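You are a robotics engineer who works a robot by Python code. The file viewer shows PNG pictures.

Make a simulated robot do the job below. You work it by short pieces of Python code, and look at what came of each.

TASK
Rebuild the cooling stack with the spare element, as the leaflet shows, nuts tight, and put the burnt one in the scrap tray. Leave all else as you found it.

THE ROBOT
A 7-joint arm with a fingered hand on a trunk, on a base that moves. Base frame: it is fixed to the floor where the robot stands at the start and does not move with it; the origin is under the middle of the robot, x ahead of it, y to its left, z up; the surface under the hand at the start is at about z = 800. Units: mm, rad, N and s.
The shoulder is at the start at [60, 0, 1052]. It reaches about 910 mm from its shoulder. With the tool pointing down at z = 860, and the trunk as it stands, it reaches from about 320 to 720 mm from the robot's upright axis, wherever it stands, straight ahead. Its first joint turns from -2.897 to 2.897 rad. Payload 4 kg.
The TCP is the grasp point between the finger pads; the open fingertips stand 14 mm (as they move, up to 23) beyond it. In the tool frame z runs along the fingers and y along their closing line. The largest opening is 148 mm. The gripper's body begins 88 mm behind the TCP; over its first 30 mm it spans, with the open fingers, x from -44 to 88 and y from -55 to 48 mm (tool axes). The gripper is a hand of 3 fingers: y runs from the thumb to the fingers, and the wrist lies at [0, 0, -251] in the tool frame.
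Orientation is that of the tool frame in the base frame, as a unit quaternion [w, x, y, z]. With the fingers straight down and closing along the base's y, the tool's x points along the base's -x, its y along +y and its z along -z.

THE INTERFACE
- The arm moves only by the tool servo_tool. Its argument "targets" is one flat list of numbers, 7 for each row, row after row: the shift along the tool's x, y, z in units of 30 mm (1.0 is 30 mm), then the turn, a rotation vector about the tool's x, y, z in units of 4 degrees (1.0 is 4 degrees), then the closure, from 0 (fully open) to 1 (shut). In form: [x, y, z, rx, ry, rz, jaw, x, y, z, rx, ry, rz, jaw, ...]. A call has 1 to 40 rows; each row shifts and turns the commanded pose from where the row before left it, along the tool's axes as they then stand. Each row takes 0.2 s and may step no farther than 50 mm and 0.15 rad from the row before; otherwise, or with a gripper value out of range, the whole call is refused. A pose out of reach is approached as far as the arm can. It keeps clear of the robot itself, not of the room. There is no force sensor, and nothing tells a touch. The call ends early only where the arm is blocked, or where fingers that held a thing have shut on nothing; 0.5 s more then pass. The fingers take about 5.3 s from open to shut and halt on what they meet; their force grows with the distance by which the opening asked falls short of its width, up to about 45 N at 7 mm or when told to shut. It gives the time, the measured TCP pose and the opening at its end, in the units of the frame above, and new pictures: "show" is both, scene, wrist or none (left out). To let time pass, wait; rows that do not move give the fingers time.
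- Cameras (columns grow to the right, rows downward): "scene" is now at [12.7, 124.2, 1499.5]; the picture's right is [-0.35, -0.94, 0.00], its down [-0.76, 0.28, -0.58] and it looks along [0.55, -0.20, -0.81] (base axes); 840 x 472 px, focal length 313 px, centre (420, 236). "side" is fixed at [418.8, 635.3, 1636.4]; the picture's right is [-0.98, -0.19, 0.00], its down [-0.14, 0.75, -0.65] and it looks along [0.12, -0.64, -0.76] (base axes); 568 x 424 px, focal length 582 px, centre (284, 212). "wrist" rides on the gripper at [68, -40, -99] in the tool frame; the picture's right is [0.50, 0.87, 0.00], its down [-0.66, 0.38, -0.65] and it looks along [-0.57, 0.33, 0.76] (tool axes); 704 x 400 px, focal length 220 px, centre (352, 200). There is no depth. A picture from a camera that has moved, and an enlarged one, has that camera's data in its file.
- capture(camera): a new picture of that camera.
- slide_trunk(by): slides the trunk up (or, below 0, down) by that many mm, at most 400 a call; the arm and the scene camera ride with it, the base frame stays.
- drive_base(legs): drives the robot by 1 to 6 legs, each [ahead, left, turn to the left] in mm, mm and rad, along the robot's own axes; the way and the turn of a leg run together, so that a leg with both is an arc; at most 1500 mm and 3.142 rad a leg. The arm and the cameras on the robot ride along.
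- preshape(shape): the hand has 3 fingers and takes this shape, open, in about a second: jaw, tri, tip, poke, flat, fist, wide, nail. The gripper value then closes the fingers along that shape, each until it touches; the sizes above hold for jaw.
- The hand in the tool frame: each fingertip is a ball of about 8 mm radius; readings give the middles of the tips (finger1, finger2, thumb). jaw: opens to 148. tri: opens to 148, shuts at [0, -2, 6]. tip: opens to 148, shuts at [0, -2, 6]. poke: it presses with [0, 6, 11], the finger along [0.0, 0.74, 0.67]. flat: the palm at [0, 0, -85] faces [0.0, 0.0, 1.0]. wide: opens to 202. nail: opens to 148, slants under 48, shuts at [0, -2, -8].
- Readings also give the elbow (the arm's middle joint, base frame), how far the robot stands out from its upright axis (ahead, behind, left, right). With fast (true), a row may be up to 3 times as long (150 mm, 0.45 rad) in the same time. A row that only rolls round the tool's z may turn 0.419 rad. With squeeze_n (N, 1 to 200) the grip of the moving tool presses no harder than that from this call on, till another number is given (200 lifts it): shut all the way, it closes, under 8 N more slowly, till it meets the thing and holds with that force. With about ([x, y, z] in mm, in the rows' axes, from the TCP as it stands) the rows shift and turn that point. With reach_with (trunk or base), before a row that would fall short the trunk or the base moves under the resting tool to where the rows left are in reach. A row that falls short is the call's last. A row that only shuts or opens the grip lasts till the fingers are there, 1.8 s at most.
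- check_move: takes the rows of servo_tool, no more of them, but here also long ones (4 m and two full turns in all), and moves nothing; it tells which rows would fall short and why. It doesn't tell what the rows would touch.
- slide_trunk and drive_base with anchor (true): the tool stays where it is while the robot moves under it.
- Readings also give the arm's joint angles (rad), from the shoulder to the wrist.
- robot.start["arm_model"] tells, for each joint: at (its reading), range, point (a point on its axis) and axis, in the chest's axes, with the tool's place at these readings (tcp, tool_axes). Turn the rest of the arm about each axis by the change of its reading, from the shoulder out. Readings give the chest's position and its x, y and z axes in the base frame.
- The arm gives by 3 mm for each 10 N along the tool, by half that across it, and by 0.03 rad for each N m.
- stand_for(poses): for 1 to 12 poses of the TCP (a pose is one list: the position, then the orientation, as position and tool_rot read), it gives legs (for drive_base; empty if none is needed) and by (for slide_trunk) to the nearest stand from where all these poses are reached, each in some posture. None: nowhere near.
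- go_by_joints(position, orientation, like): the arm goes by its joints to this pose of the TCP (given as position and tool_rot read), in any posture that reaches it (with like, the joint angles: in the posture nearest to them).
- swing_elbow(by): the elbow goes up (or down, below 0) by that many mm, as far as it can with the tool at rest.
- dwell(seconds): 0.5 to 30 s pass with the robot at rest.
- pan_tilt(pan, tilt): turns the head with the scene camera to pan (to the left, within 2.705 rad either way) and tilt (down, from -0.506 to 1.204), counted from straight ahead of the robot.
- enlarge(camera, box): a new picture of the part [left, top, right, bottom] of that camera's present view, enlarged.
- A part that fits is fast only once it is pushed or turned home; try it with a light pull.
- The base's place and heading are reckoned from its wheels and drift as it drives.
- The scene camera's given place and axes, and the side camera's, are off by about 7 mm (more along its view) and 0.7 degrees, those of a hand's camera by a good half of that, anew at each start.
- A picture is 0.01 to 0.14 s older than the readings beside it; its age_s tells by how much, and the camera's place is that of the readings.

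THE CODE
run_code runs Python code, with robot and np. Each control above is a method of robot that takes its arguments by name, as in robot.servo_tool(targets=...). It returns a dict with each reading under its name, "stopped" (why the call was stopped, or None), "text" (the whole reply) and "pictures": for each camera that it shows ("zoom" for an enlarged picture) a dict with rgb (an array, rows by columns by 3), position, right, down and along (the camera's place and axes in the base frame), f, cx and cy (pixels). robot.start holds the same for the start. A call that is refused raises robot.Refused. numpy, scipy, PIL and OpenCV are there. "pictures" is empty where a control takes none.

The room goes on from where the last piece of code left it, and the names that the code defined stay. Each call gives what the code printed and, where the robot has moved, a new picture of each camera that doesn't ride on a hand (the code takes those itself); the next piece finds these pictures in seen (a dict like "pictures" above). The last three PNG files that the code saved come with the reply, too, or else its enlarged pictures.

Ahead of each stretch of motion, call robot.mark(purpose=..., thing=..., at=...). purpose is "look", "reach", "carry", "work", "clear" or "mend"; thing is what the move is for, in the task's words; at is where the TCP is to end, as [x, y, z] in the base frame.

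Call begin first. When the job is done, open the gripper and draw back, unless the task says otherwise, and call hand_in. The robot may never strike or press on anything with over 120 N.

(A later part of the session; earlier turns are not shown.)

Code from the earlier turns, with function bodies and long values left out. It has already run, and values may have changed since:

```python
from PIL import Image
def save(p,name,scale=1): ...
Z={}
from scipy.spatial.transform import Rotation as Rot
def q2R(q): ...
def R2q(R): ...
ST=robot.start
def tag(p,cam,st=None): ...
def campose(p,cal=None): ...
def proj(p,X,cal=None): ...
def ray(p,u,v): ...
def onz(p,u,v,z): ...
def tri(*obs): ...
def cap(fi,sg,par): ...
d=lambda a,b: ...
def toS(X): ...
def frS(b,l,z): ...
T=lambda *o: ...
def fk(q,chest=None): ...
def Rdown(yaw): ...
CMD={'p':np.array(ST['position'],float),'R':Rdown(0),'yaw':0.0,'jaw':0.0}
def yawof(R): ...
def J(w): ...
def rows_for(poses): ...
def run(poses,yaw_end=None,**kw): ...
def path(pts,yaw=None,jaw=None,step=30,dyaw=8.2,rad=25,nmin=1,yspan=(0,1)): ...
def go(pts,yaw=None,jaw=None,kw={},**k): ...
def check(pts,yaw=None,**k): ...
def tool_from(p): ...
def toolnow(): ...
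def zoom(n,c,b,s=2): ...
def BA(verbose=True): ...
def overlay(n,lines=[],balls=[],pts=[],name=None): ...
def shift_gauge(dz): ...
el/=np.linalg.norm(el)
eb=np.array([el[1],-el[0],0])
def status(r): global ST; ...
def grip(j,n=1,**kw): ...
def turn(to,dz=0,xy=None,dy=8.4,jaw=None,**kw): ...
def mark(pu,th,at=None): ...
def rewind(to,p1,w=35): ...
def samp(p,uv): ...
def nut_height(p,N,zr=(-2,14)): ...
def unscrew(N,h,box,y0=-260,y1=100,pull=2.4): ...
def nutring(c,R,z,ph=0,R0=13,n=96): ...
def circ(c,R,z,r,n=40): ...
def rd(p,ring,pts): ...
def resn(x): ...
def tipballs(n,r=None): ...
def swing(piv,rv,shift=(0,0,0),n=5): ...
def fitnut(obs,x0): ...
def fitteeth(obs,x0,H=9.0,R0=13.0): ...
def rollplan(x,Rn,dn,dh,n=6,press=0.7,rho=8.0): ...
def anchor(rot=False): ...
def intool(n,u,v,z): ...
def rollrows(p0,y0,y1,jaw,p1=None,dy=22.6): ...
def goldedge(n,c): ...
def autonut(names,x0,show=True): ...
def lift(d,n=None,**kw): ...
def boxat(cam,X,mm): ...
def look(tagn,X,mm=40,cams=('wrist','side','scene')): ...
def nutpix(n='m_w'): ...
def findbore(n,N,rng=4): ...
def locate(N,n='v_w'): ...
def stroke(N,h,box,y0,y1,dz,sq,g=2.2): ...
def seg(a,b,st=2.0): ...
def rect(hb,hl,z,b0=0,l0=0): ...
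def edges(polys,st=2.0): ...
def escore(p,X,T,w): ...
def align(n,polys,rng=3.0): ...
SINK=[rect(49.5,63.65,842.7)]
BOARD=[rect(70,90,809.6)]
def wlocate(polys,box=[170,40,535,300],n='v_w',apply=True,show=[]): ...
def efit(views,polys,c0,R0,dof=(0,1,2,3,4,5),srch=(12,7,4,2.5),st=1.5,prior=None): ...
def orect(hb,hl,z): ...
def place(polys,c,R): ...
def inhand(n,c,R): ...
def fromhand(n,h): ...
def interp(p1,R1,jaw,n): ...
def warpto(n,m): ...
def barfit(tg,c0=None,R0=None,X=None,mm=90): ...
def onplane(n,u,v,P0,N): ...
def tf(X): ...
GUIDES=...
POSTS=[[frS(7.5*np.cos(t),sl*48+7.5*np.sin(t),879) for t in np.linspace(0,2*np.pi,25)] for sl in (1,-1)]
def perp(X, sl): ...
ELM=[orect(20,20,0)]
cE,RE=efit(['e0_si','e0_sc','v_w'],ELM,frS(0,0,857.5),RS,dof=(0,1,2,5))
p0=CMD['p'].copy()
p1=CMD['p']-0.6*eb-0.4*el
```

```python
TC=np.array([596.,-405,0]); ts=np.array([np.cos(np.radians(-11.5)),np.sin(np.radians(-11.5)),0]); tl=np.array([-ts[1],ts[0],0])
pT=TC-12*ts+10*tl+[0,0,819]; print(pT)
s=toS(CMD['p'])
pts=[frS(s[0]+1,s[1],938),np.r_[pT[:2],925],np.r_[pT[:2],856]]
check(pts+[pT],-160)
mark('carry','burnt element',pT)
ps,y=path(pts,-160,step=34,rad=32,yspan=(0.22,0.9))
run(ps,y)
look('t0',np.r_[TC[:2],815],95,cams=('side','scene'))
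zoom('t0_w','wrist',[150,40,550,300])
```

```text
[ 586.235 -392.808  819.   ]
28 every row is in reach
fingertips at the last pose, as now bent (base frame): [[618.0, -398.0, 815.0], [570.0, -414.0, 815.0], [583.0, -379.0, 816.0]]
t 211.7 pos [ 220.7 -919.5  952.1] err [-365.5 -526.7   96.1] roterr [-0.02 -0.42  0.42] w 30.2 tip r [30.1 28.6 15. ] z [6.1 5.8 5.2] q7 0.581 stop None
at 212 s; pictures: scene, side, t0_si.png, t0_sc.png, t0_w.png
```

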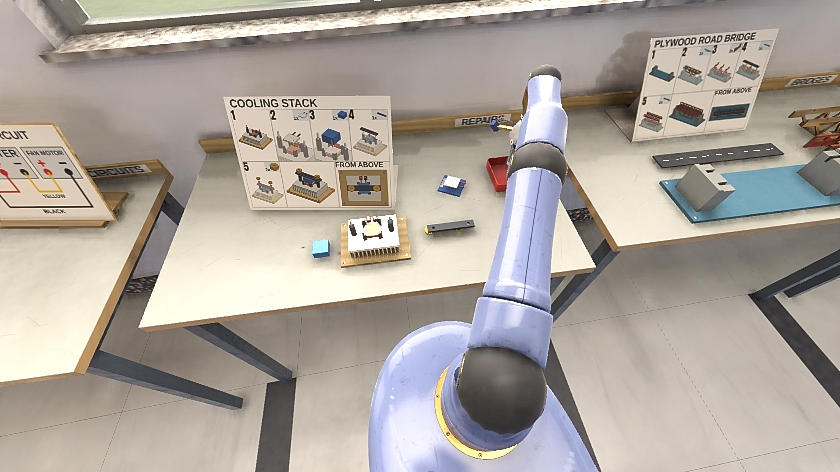

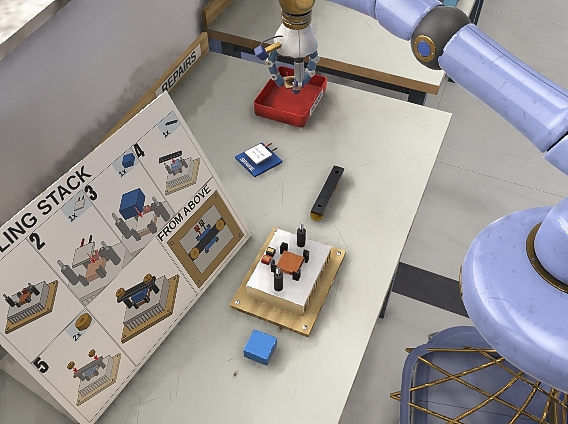

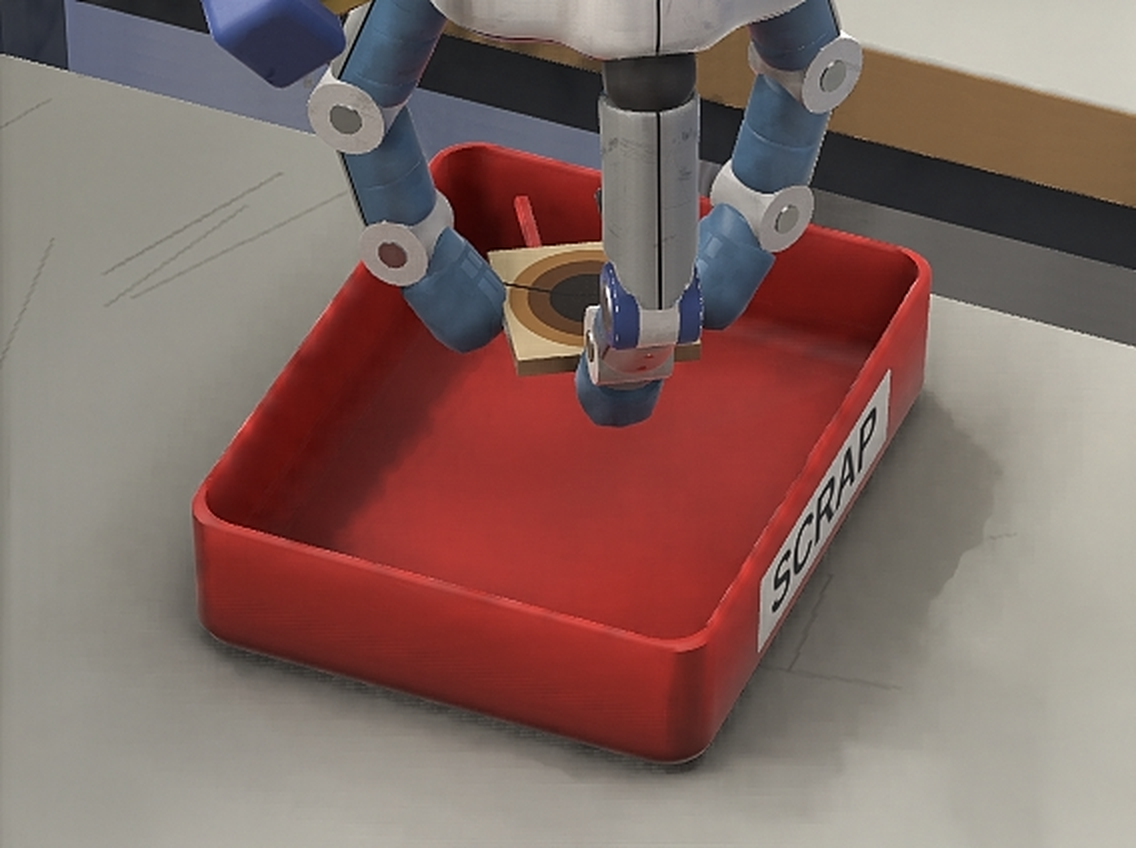

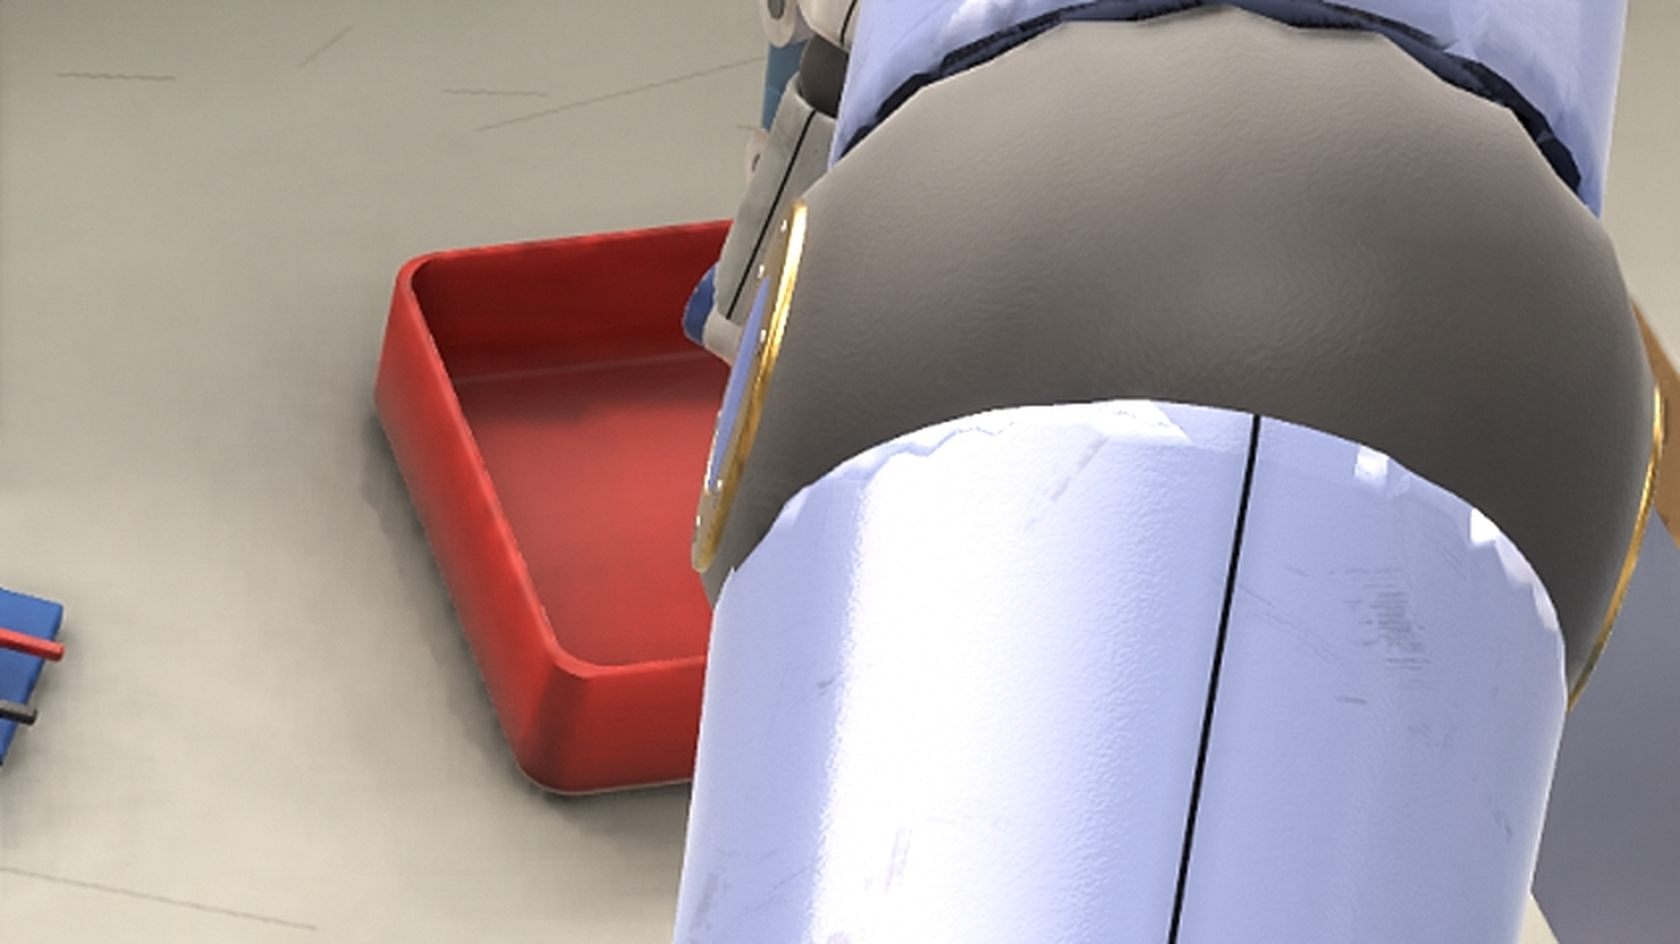

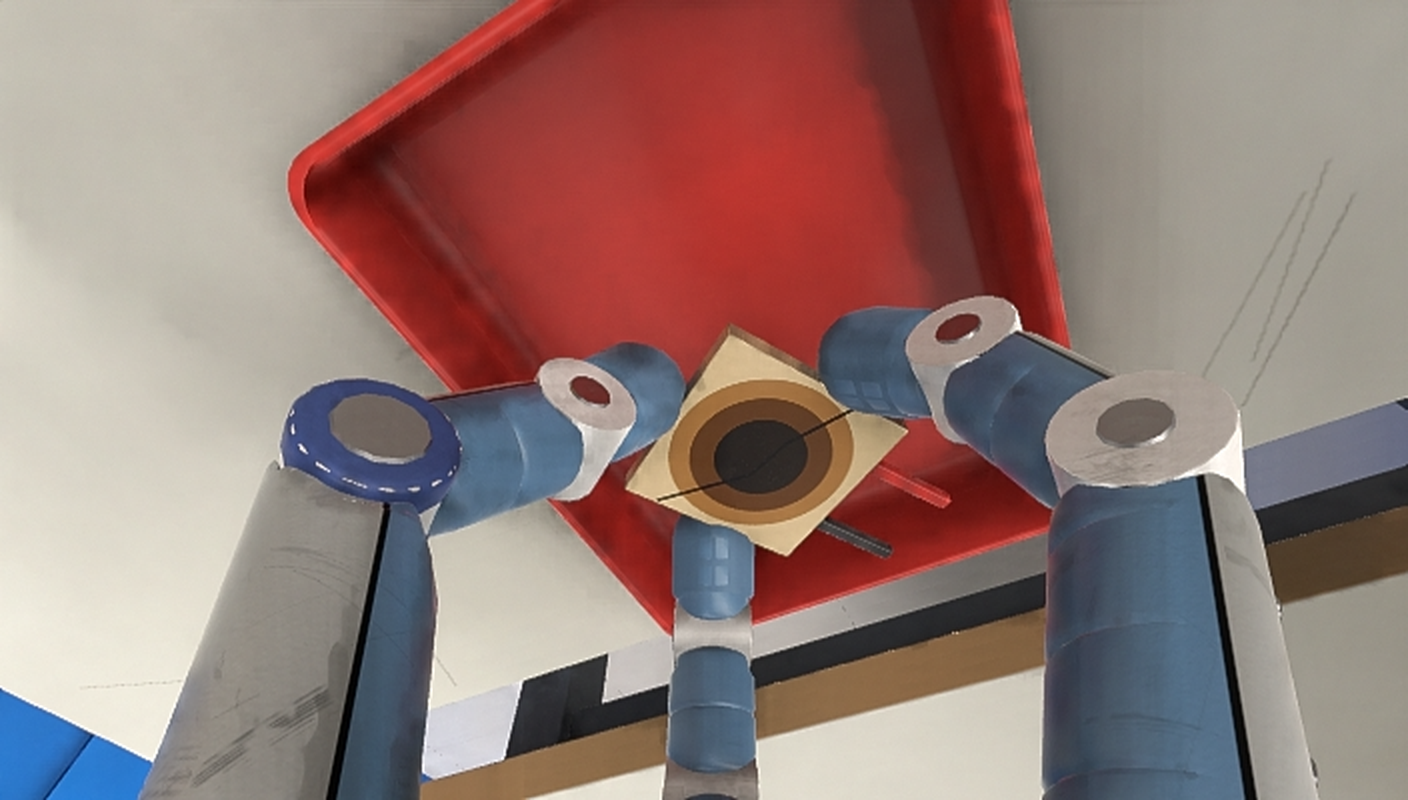

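```python
print(ST['position'])
import types
used=set()
def names(co):
    s_=set(co.co_names)
    for k_ in co.co_consts:
        if isinstance(k_,types.CodeType): s_|=names(k_)
    return s_
G_=dict(globals())
for k_,v_ in G_.items():
    if isinstance(v_,types.FunctionType) and v_.__globals__ is globals():
        used|={n_ for n_ in names(v_.__code__) if n_ in G_ and not callable(G_[n_]) and not isinstance(G_[n_],types.ModuleType)}
print(sorted(used))
```

```text
[588.9, -392.2, 857.8]
['AM', 'BP', 'C', 'CAL', 'CAPS', 'CMD', 'EXTRA', 'HOLES', 'LOG', 'MC', 'NR', 'OBS', 'P', 'PIV', 'RS', 'ST', 'TC', 'TOP', 'TP', 'WB', 'WBX', 'Z', 'bot_sc', 'bot_si', 'eb', 'el', 'ez', 'robot', 'top_sc', 'top_si', 'x']
at 212 s; pictures: none, as the robot has not moved
```

```python
TRAY=TC.copy()
q=Z['k3_w']; TC=q['Rt'].T@(np.array(q['position'])-q['tcp']); print(TC); print(toolnow()[0],CMD['p'])
zoom('t0_w','wrist',[150,40,550,300])
# rim and floor of the tray: the far wall's rim and its foot
for n,uv,z in (('t0_w',(1035,200),832),('t0_w',(1008,30),832),('t0_w',(380,300),832),('t0_sc',(600,240),832),('t0_si',(780,510),832)):
    X=onz(n,*uv,z); print(n,'rim inner, short axis',round((X-CMD['p'])@ts,1))
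Xr=onz('t0_sc',600,240,832)
print('floor from scene',onplane('t0_sc',600,368,Xr-2*ts,ts)[2])
Xr=onz('t0_w',1035,200,832); print('floor from wrist',onplane('t0_w',962,200,Xr-2*ts,ts)[2])
```

```text
[ 68.   -39.25 -99.1 ]
[ 588.685 -392.533  855.556] [ 586.235 -392.808  856.   ]
t0_w rim inner, short axis 70.5
t0_w rim inner, short axis 71.5
t0_w rim inner, short axis -46.7
t0_sc rim inner, short axis 69.5
t0_si rim inner, short axis -47.6
floor from scene 799.2937154368228
floor from wrist 778.3414031209941
at 212 s; pictures: t0_w.png
```

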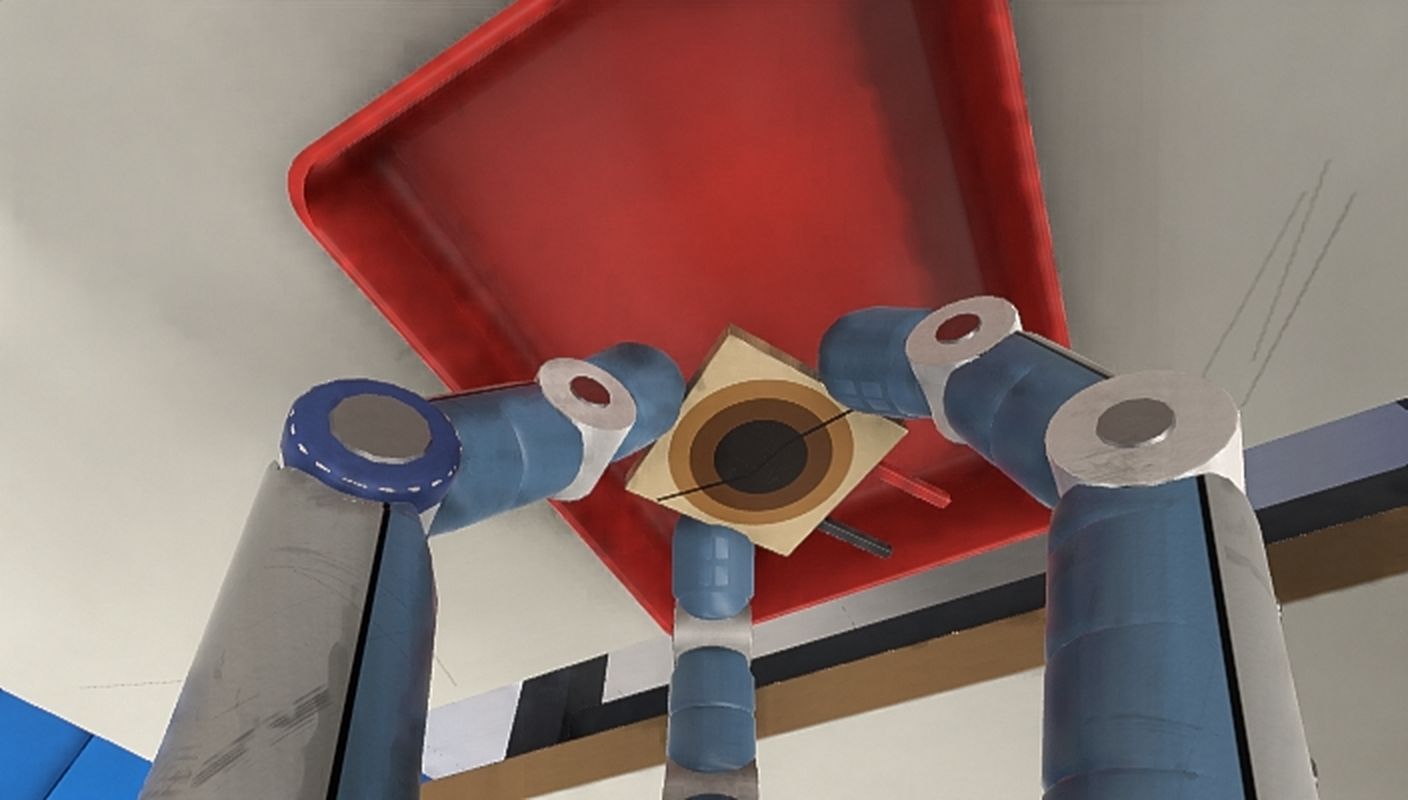

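```python
pT[2]=818.5
mark('carry','burnt element',pT)
go([pT],step=12)
mark('clear','burnt element',pT+[0,0,50]); grip(J(56),1)
look('t1',np.r_[TRAY[:2],815],95,cams=('side',))
zoom('t1_w','wrist',[150,40,550,300])
SPC=np.array([627,-201.6,820.])
look('sp0',SPC,45,cams=('side','scene'))
Image.open('t1_w.png').save('t1_w.png')
```

```text
t 212.9 pos [ 588.6 -390.1  818.7] err [2.3 2.7 0.2] roterr [ 0.02 -0.3   0.38] w 30.2 tip r [30.1 28.6 15. ] z [6.1 5.8 5.2] q7 0.581 stop None
t 214.4 pos [ 588.7 -390.2  819.2] err [2.4 2.6 0.7] roterr [-0.02 -0.36  0.39] w 57.2 tip r [38.1 37.7 35.1] z [5.9 5.9 5.6] q7 0.581 stop None
at 214 s; pictures: scene, side, sp0_si.png, sp0_sc.png, t1_w.png
```

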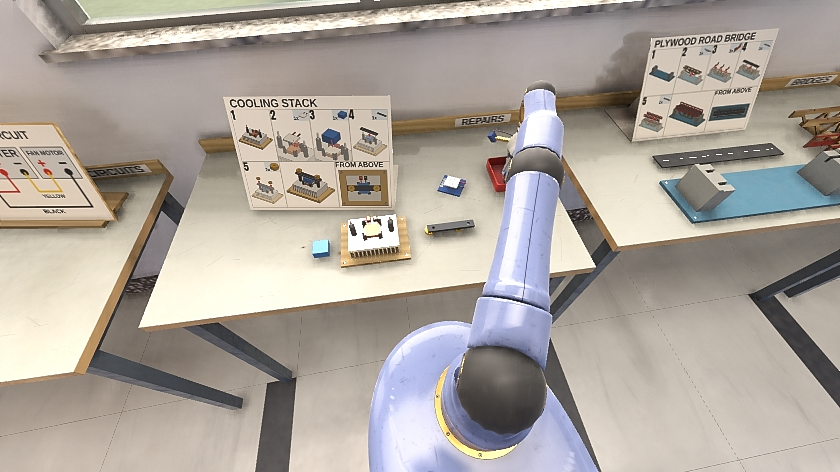

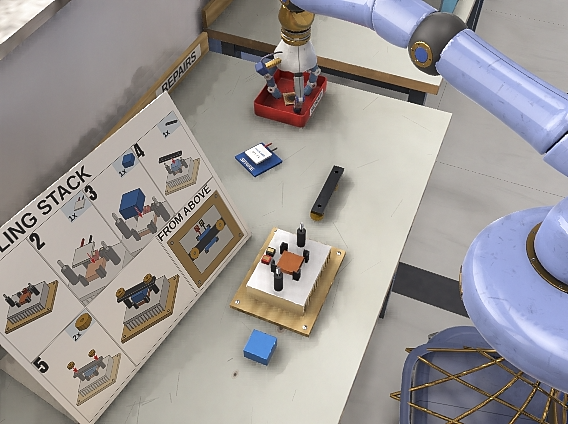

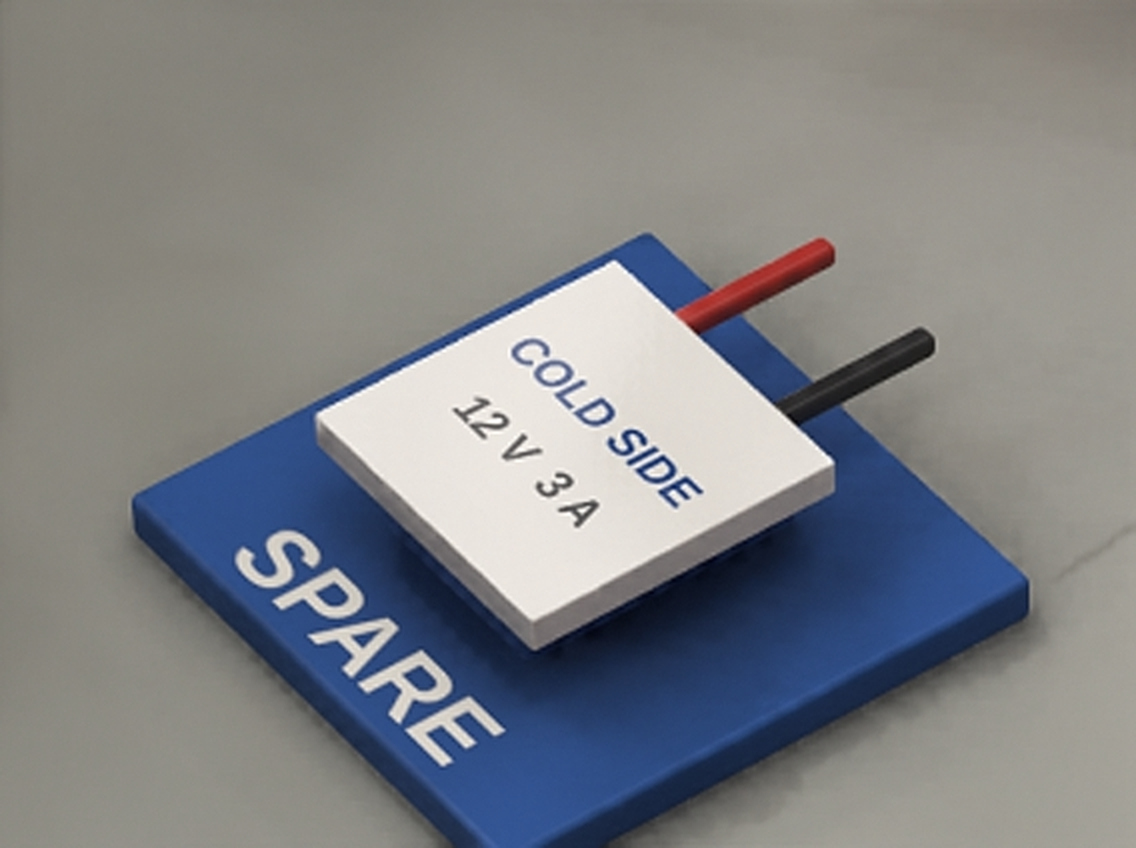

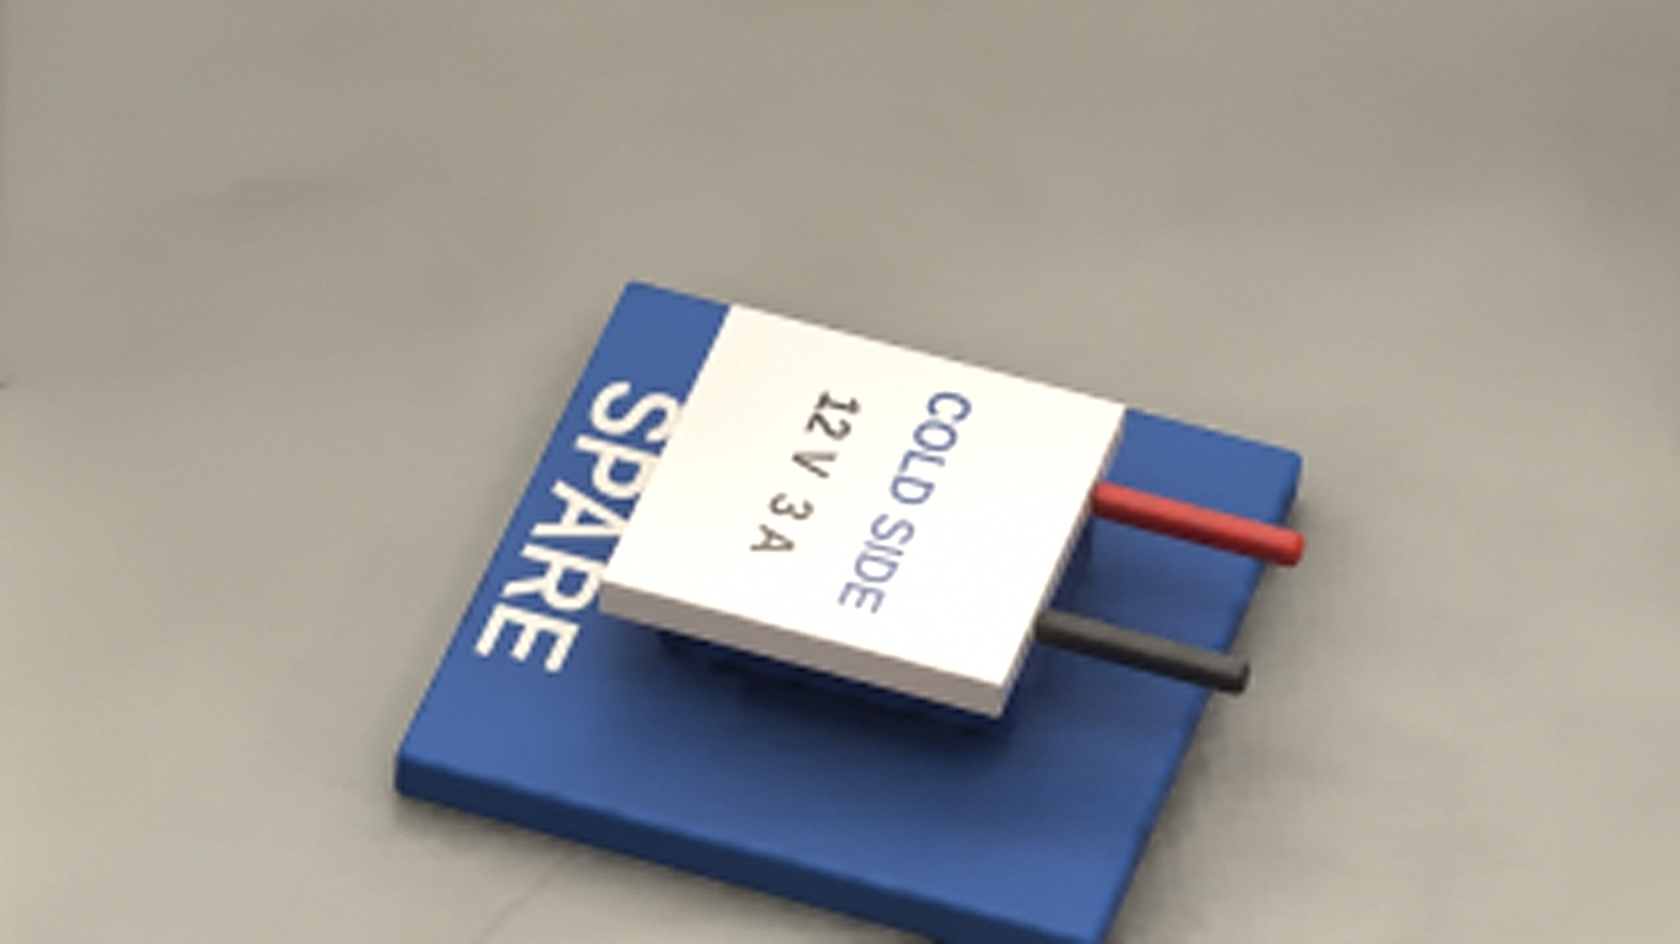

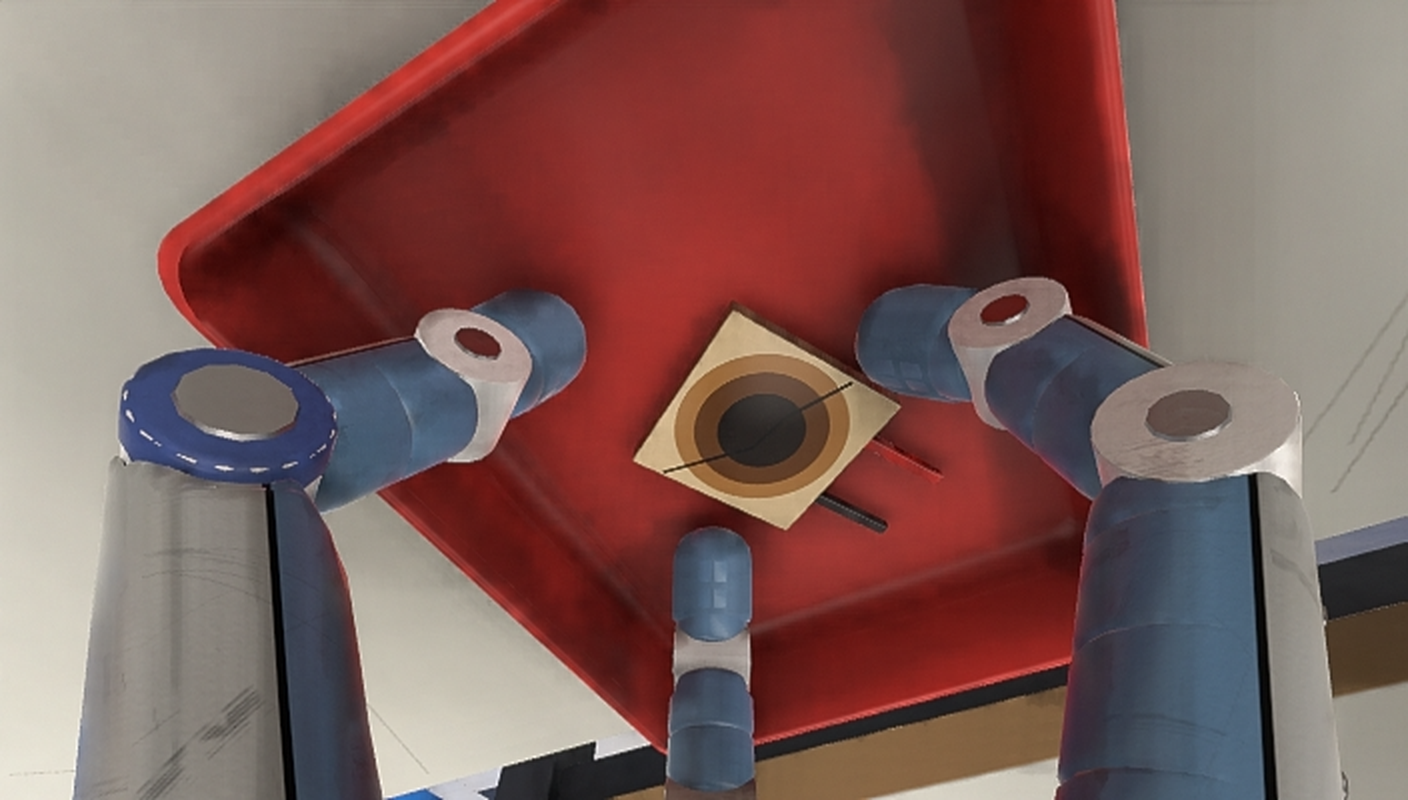

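```python
def Rz(d): return Rot.from_euler('z',d,degrees=True).as_matrix()
cS,RSp=efit(['sp0_si','sp0_sc'],ELM,SPC,Rz(-132.6))
aS=np.degrees(np.arctan2(RSp[1,0],RSp[0,0])); YS=aS-90; print(aS,YS)
pS=cS+RSp@np.array([-8.0,0,3.0]); print(pS)
pts=[np.r_[CMD['p'][:2],885],np.r_[pS[:2],885],pS+[0,0,20]]
check(pts+[pS],YS)
mark('reach','spare element',pS)
go(pts,YS,J(57),step=32,rad=28,yspan=(0.2,0.95))
look('sp1',SPC+[0,0,10],60,cams=('side','scene'))
e=wlocate(place(ELM,cS,RSp),box=[240,110,490,270],apply=False)
```

```text
fit S [ 172.4 -245.2  819.1] base [ 627.4 -202.3  819.1] rot(b,l,z) [  -0.     0.1 -119.2] inl 209 / 212
-131.8791409709689 -221.8791409709689
[ 632.695 -196.305  822.093]
14 every row is in reach
fingertips at the last pose, as now bent (base frame): [[645.0, -231.0, 818.0], [597.0, -189.0, 818.0], [657.0, -170.0, 818.0]]
t 217.2 pos [ 633.7 -194.9  844.6] err [1.  1.4 2.5] roterr [-0.03  0.07  0.42] w 57.3 tip r [35.8 35.9 35.3] z [6.6 6.2 6.1] q7 1.908 stop None
  seen: hand [ 633.2 -196.   842.6] S [ 176.7 -237.8  842.6] corr [0.5 0.3 0.5] vs reading [-0.5 -1.1 -2. ]
at 217 s; pictures: scene, side, sp1_si.png, sp1_sc.png, v_w.png
```

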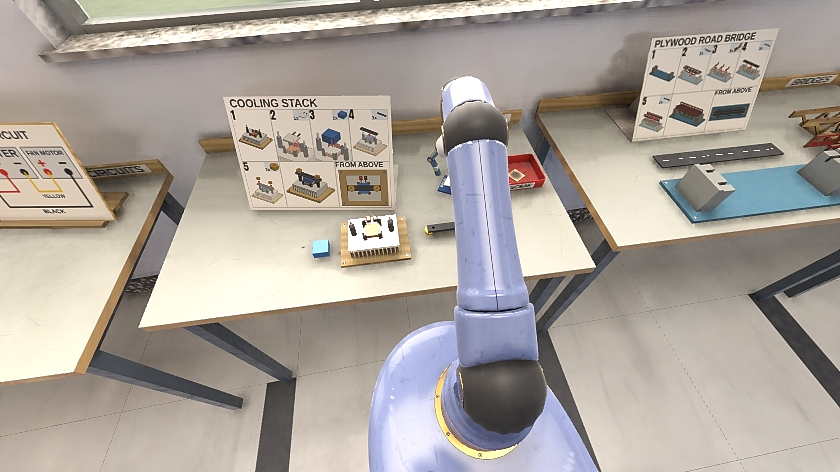

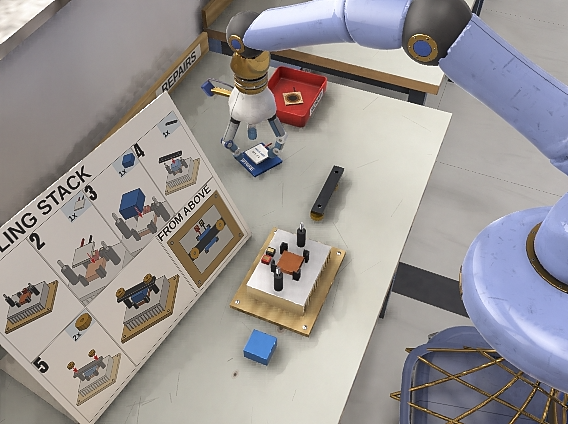

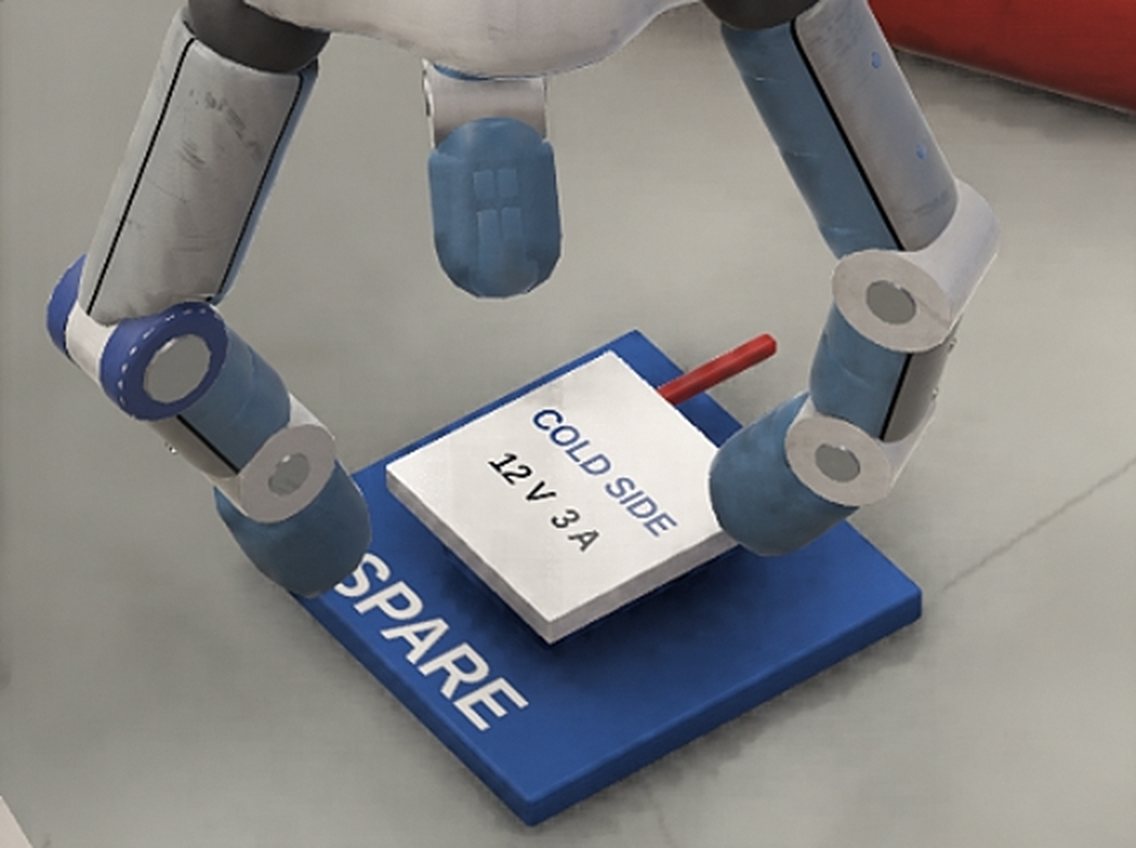

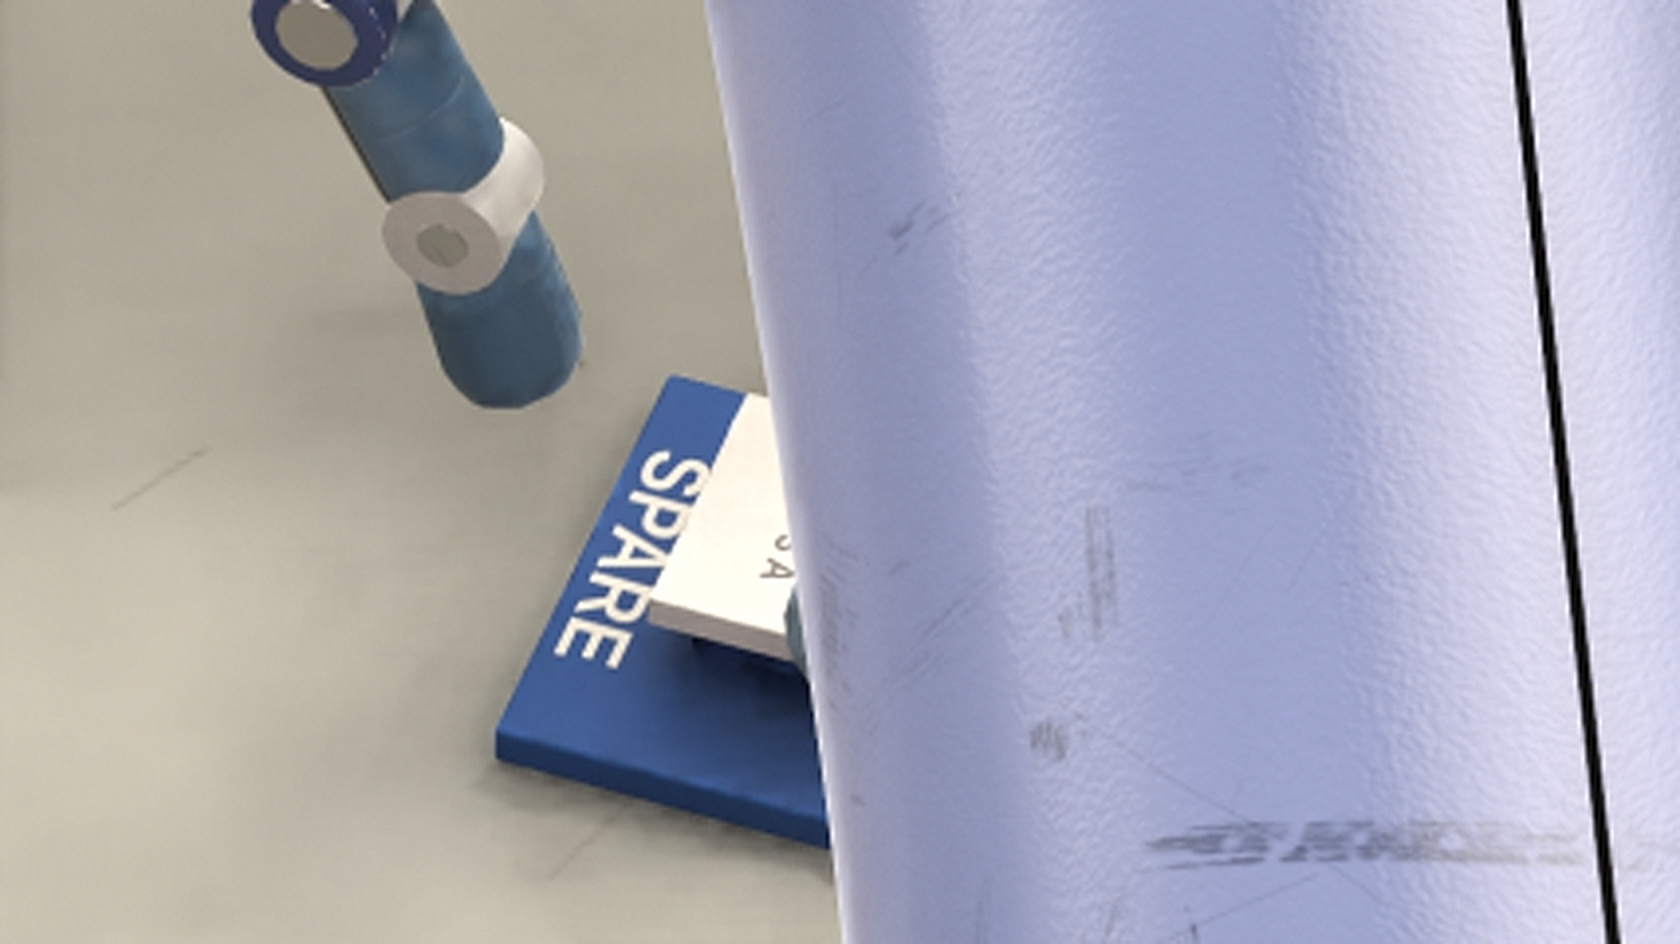

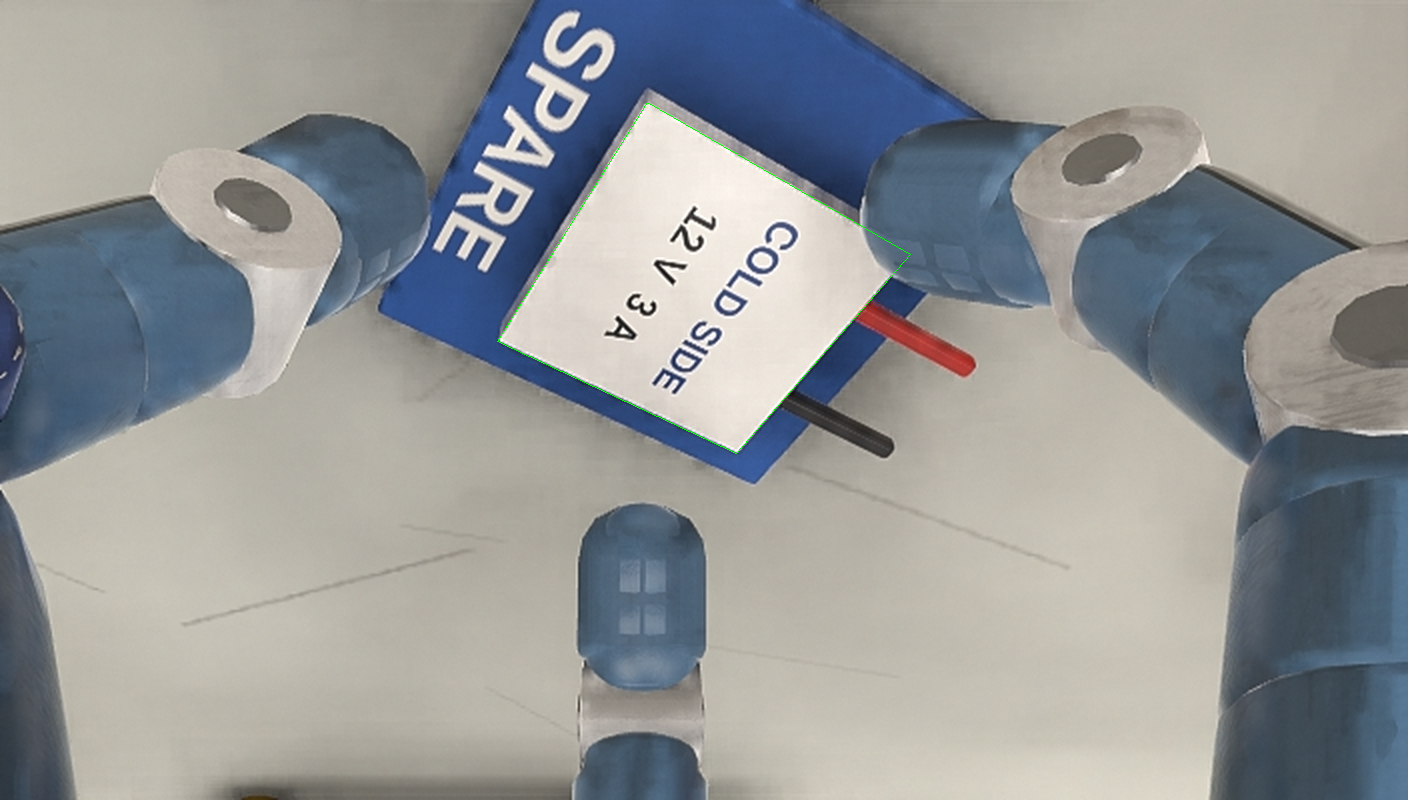

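```python
CMD['p']=CMD['p']+e
go([pS],step=9)
look('sp2',SPC+[0,0,10],60,cams=('side','scene'))
e=wlocate(place(ELM,cS,RSp),box=[220,70,500,260],apply=False)
q=Z['v_w']; print('rel',(RSp.T@(q['tcp']-cS)).round(1))
cc,RR=efit(['v_w'],ELM,cS,RSp,dof=(0,1,2,5)); print((RR.T@(q['tcp']-cc)).round(1),np.degrees(Rot.from_matrix(RR@RSp.T).as_rotvec()))
```

```text
t 218.1 pos [ 633.9 -194.3  822.1] err [1.2 2.  0. ] roterr [-0.1  -0.05  0.51] w 57.3 tip r [35.8 35.9 35.3] z [6.6 6.2 6.1] q7 1.902 stop None
  seen: hand [ 632.8 -197.   821.8] S [ 176.5 -238.8  821.8] corr [ 0.1 -0.7 -0.3] vs reading [-1.1 -2.7 -0.3]
rel [-7.5  0.5  2.7]
  fit S [ 172.6 -245.2  819.4] base [ 627.5 -202.3  819.4] rot(b,l,z) [  -0.     0.1 -119.1] inl 110 / 110
[-7.5  0.3  2.4] [-0.     0.     0.095]
at 218 s; pictures: scene, side, sp2_si.png, sp2_sc.png, v_w.png
```

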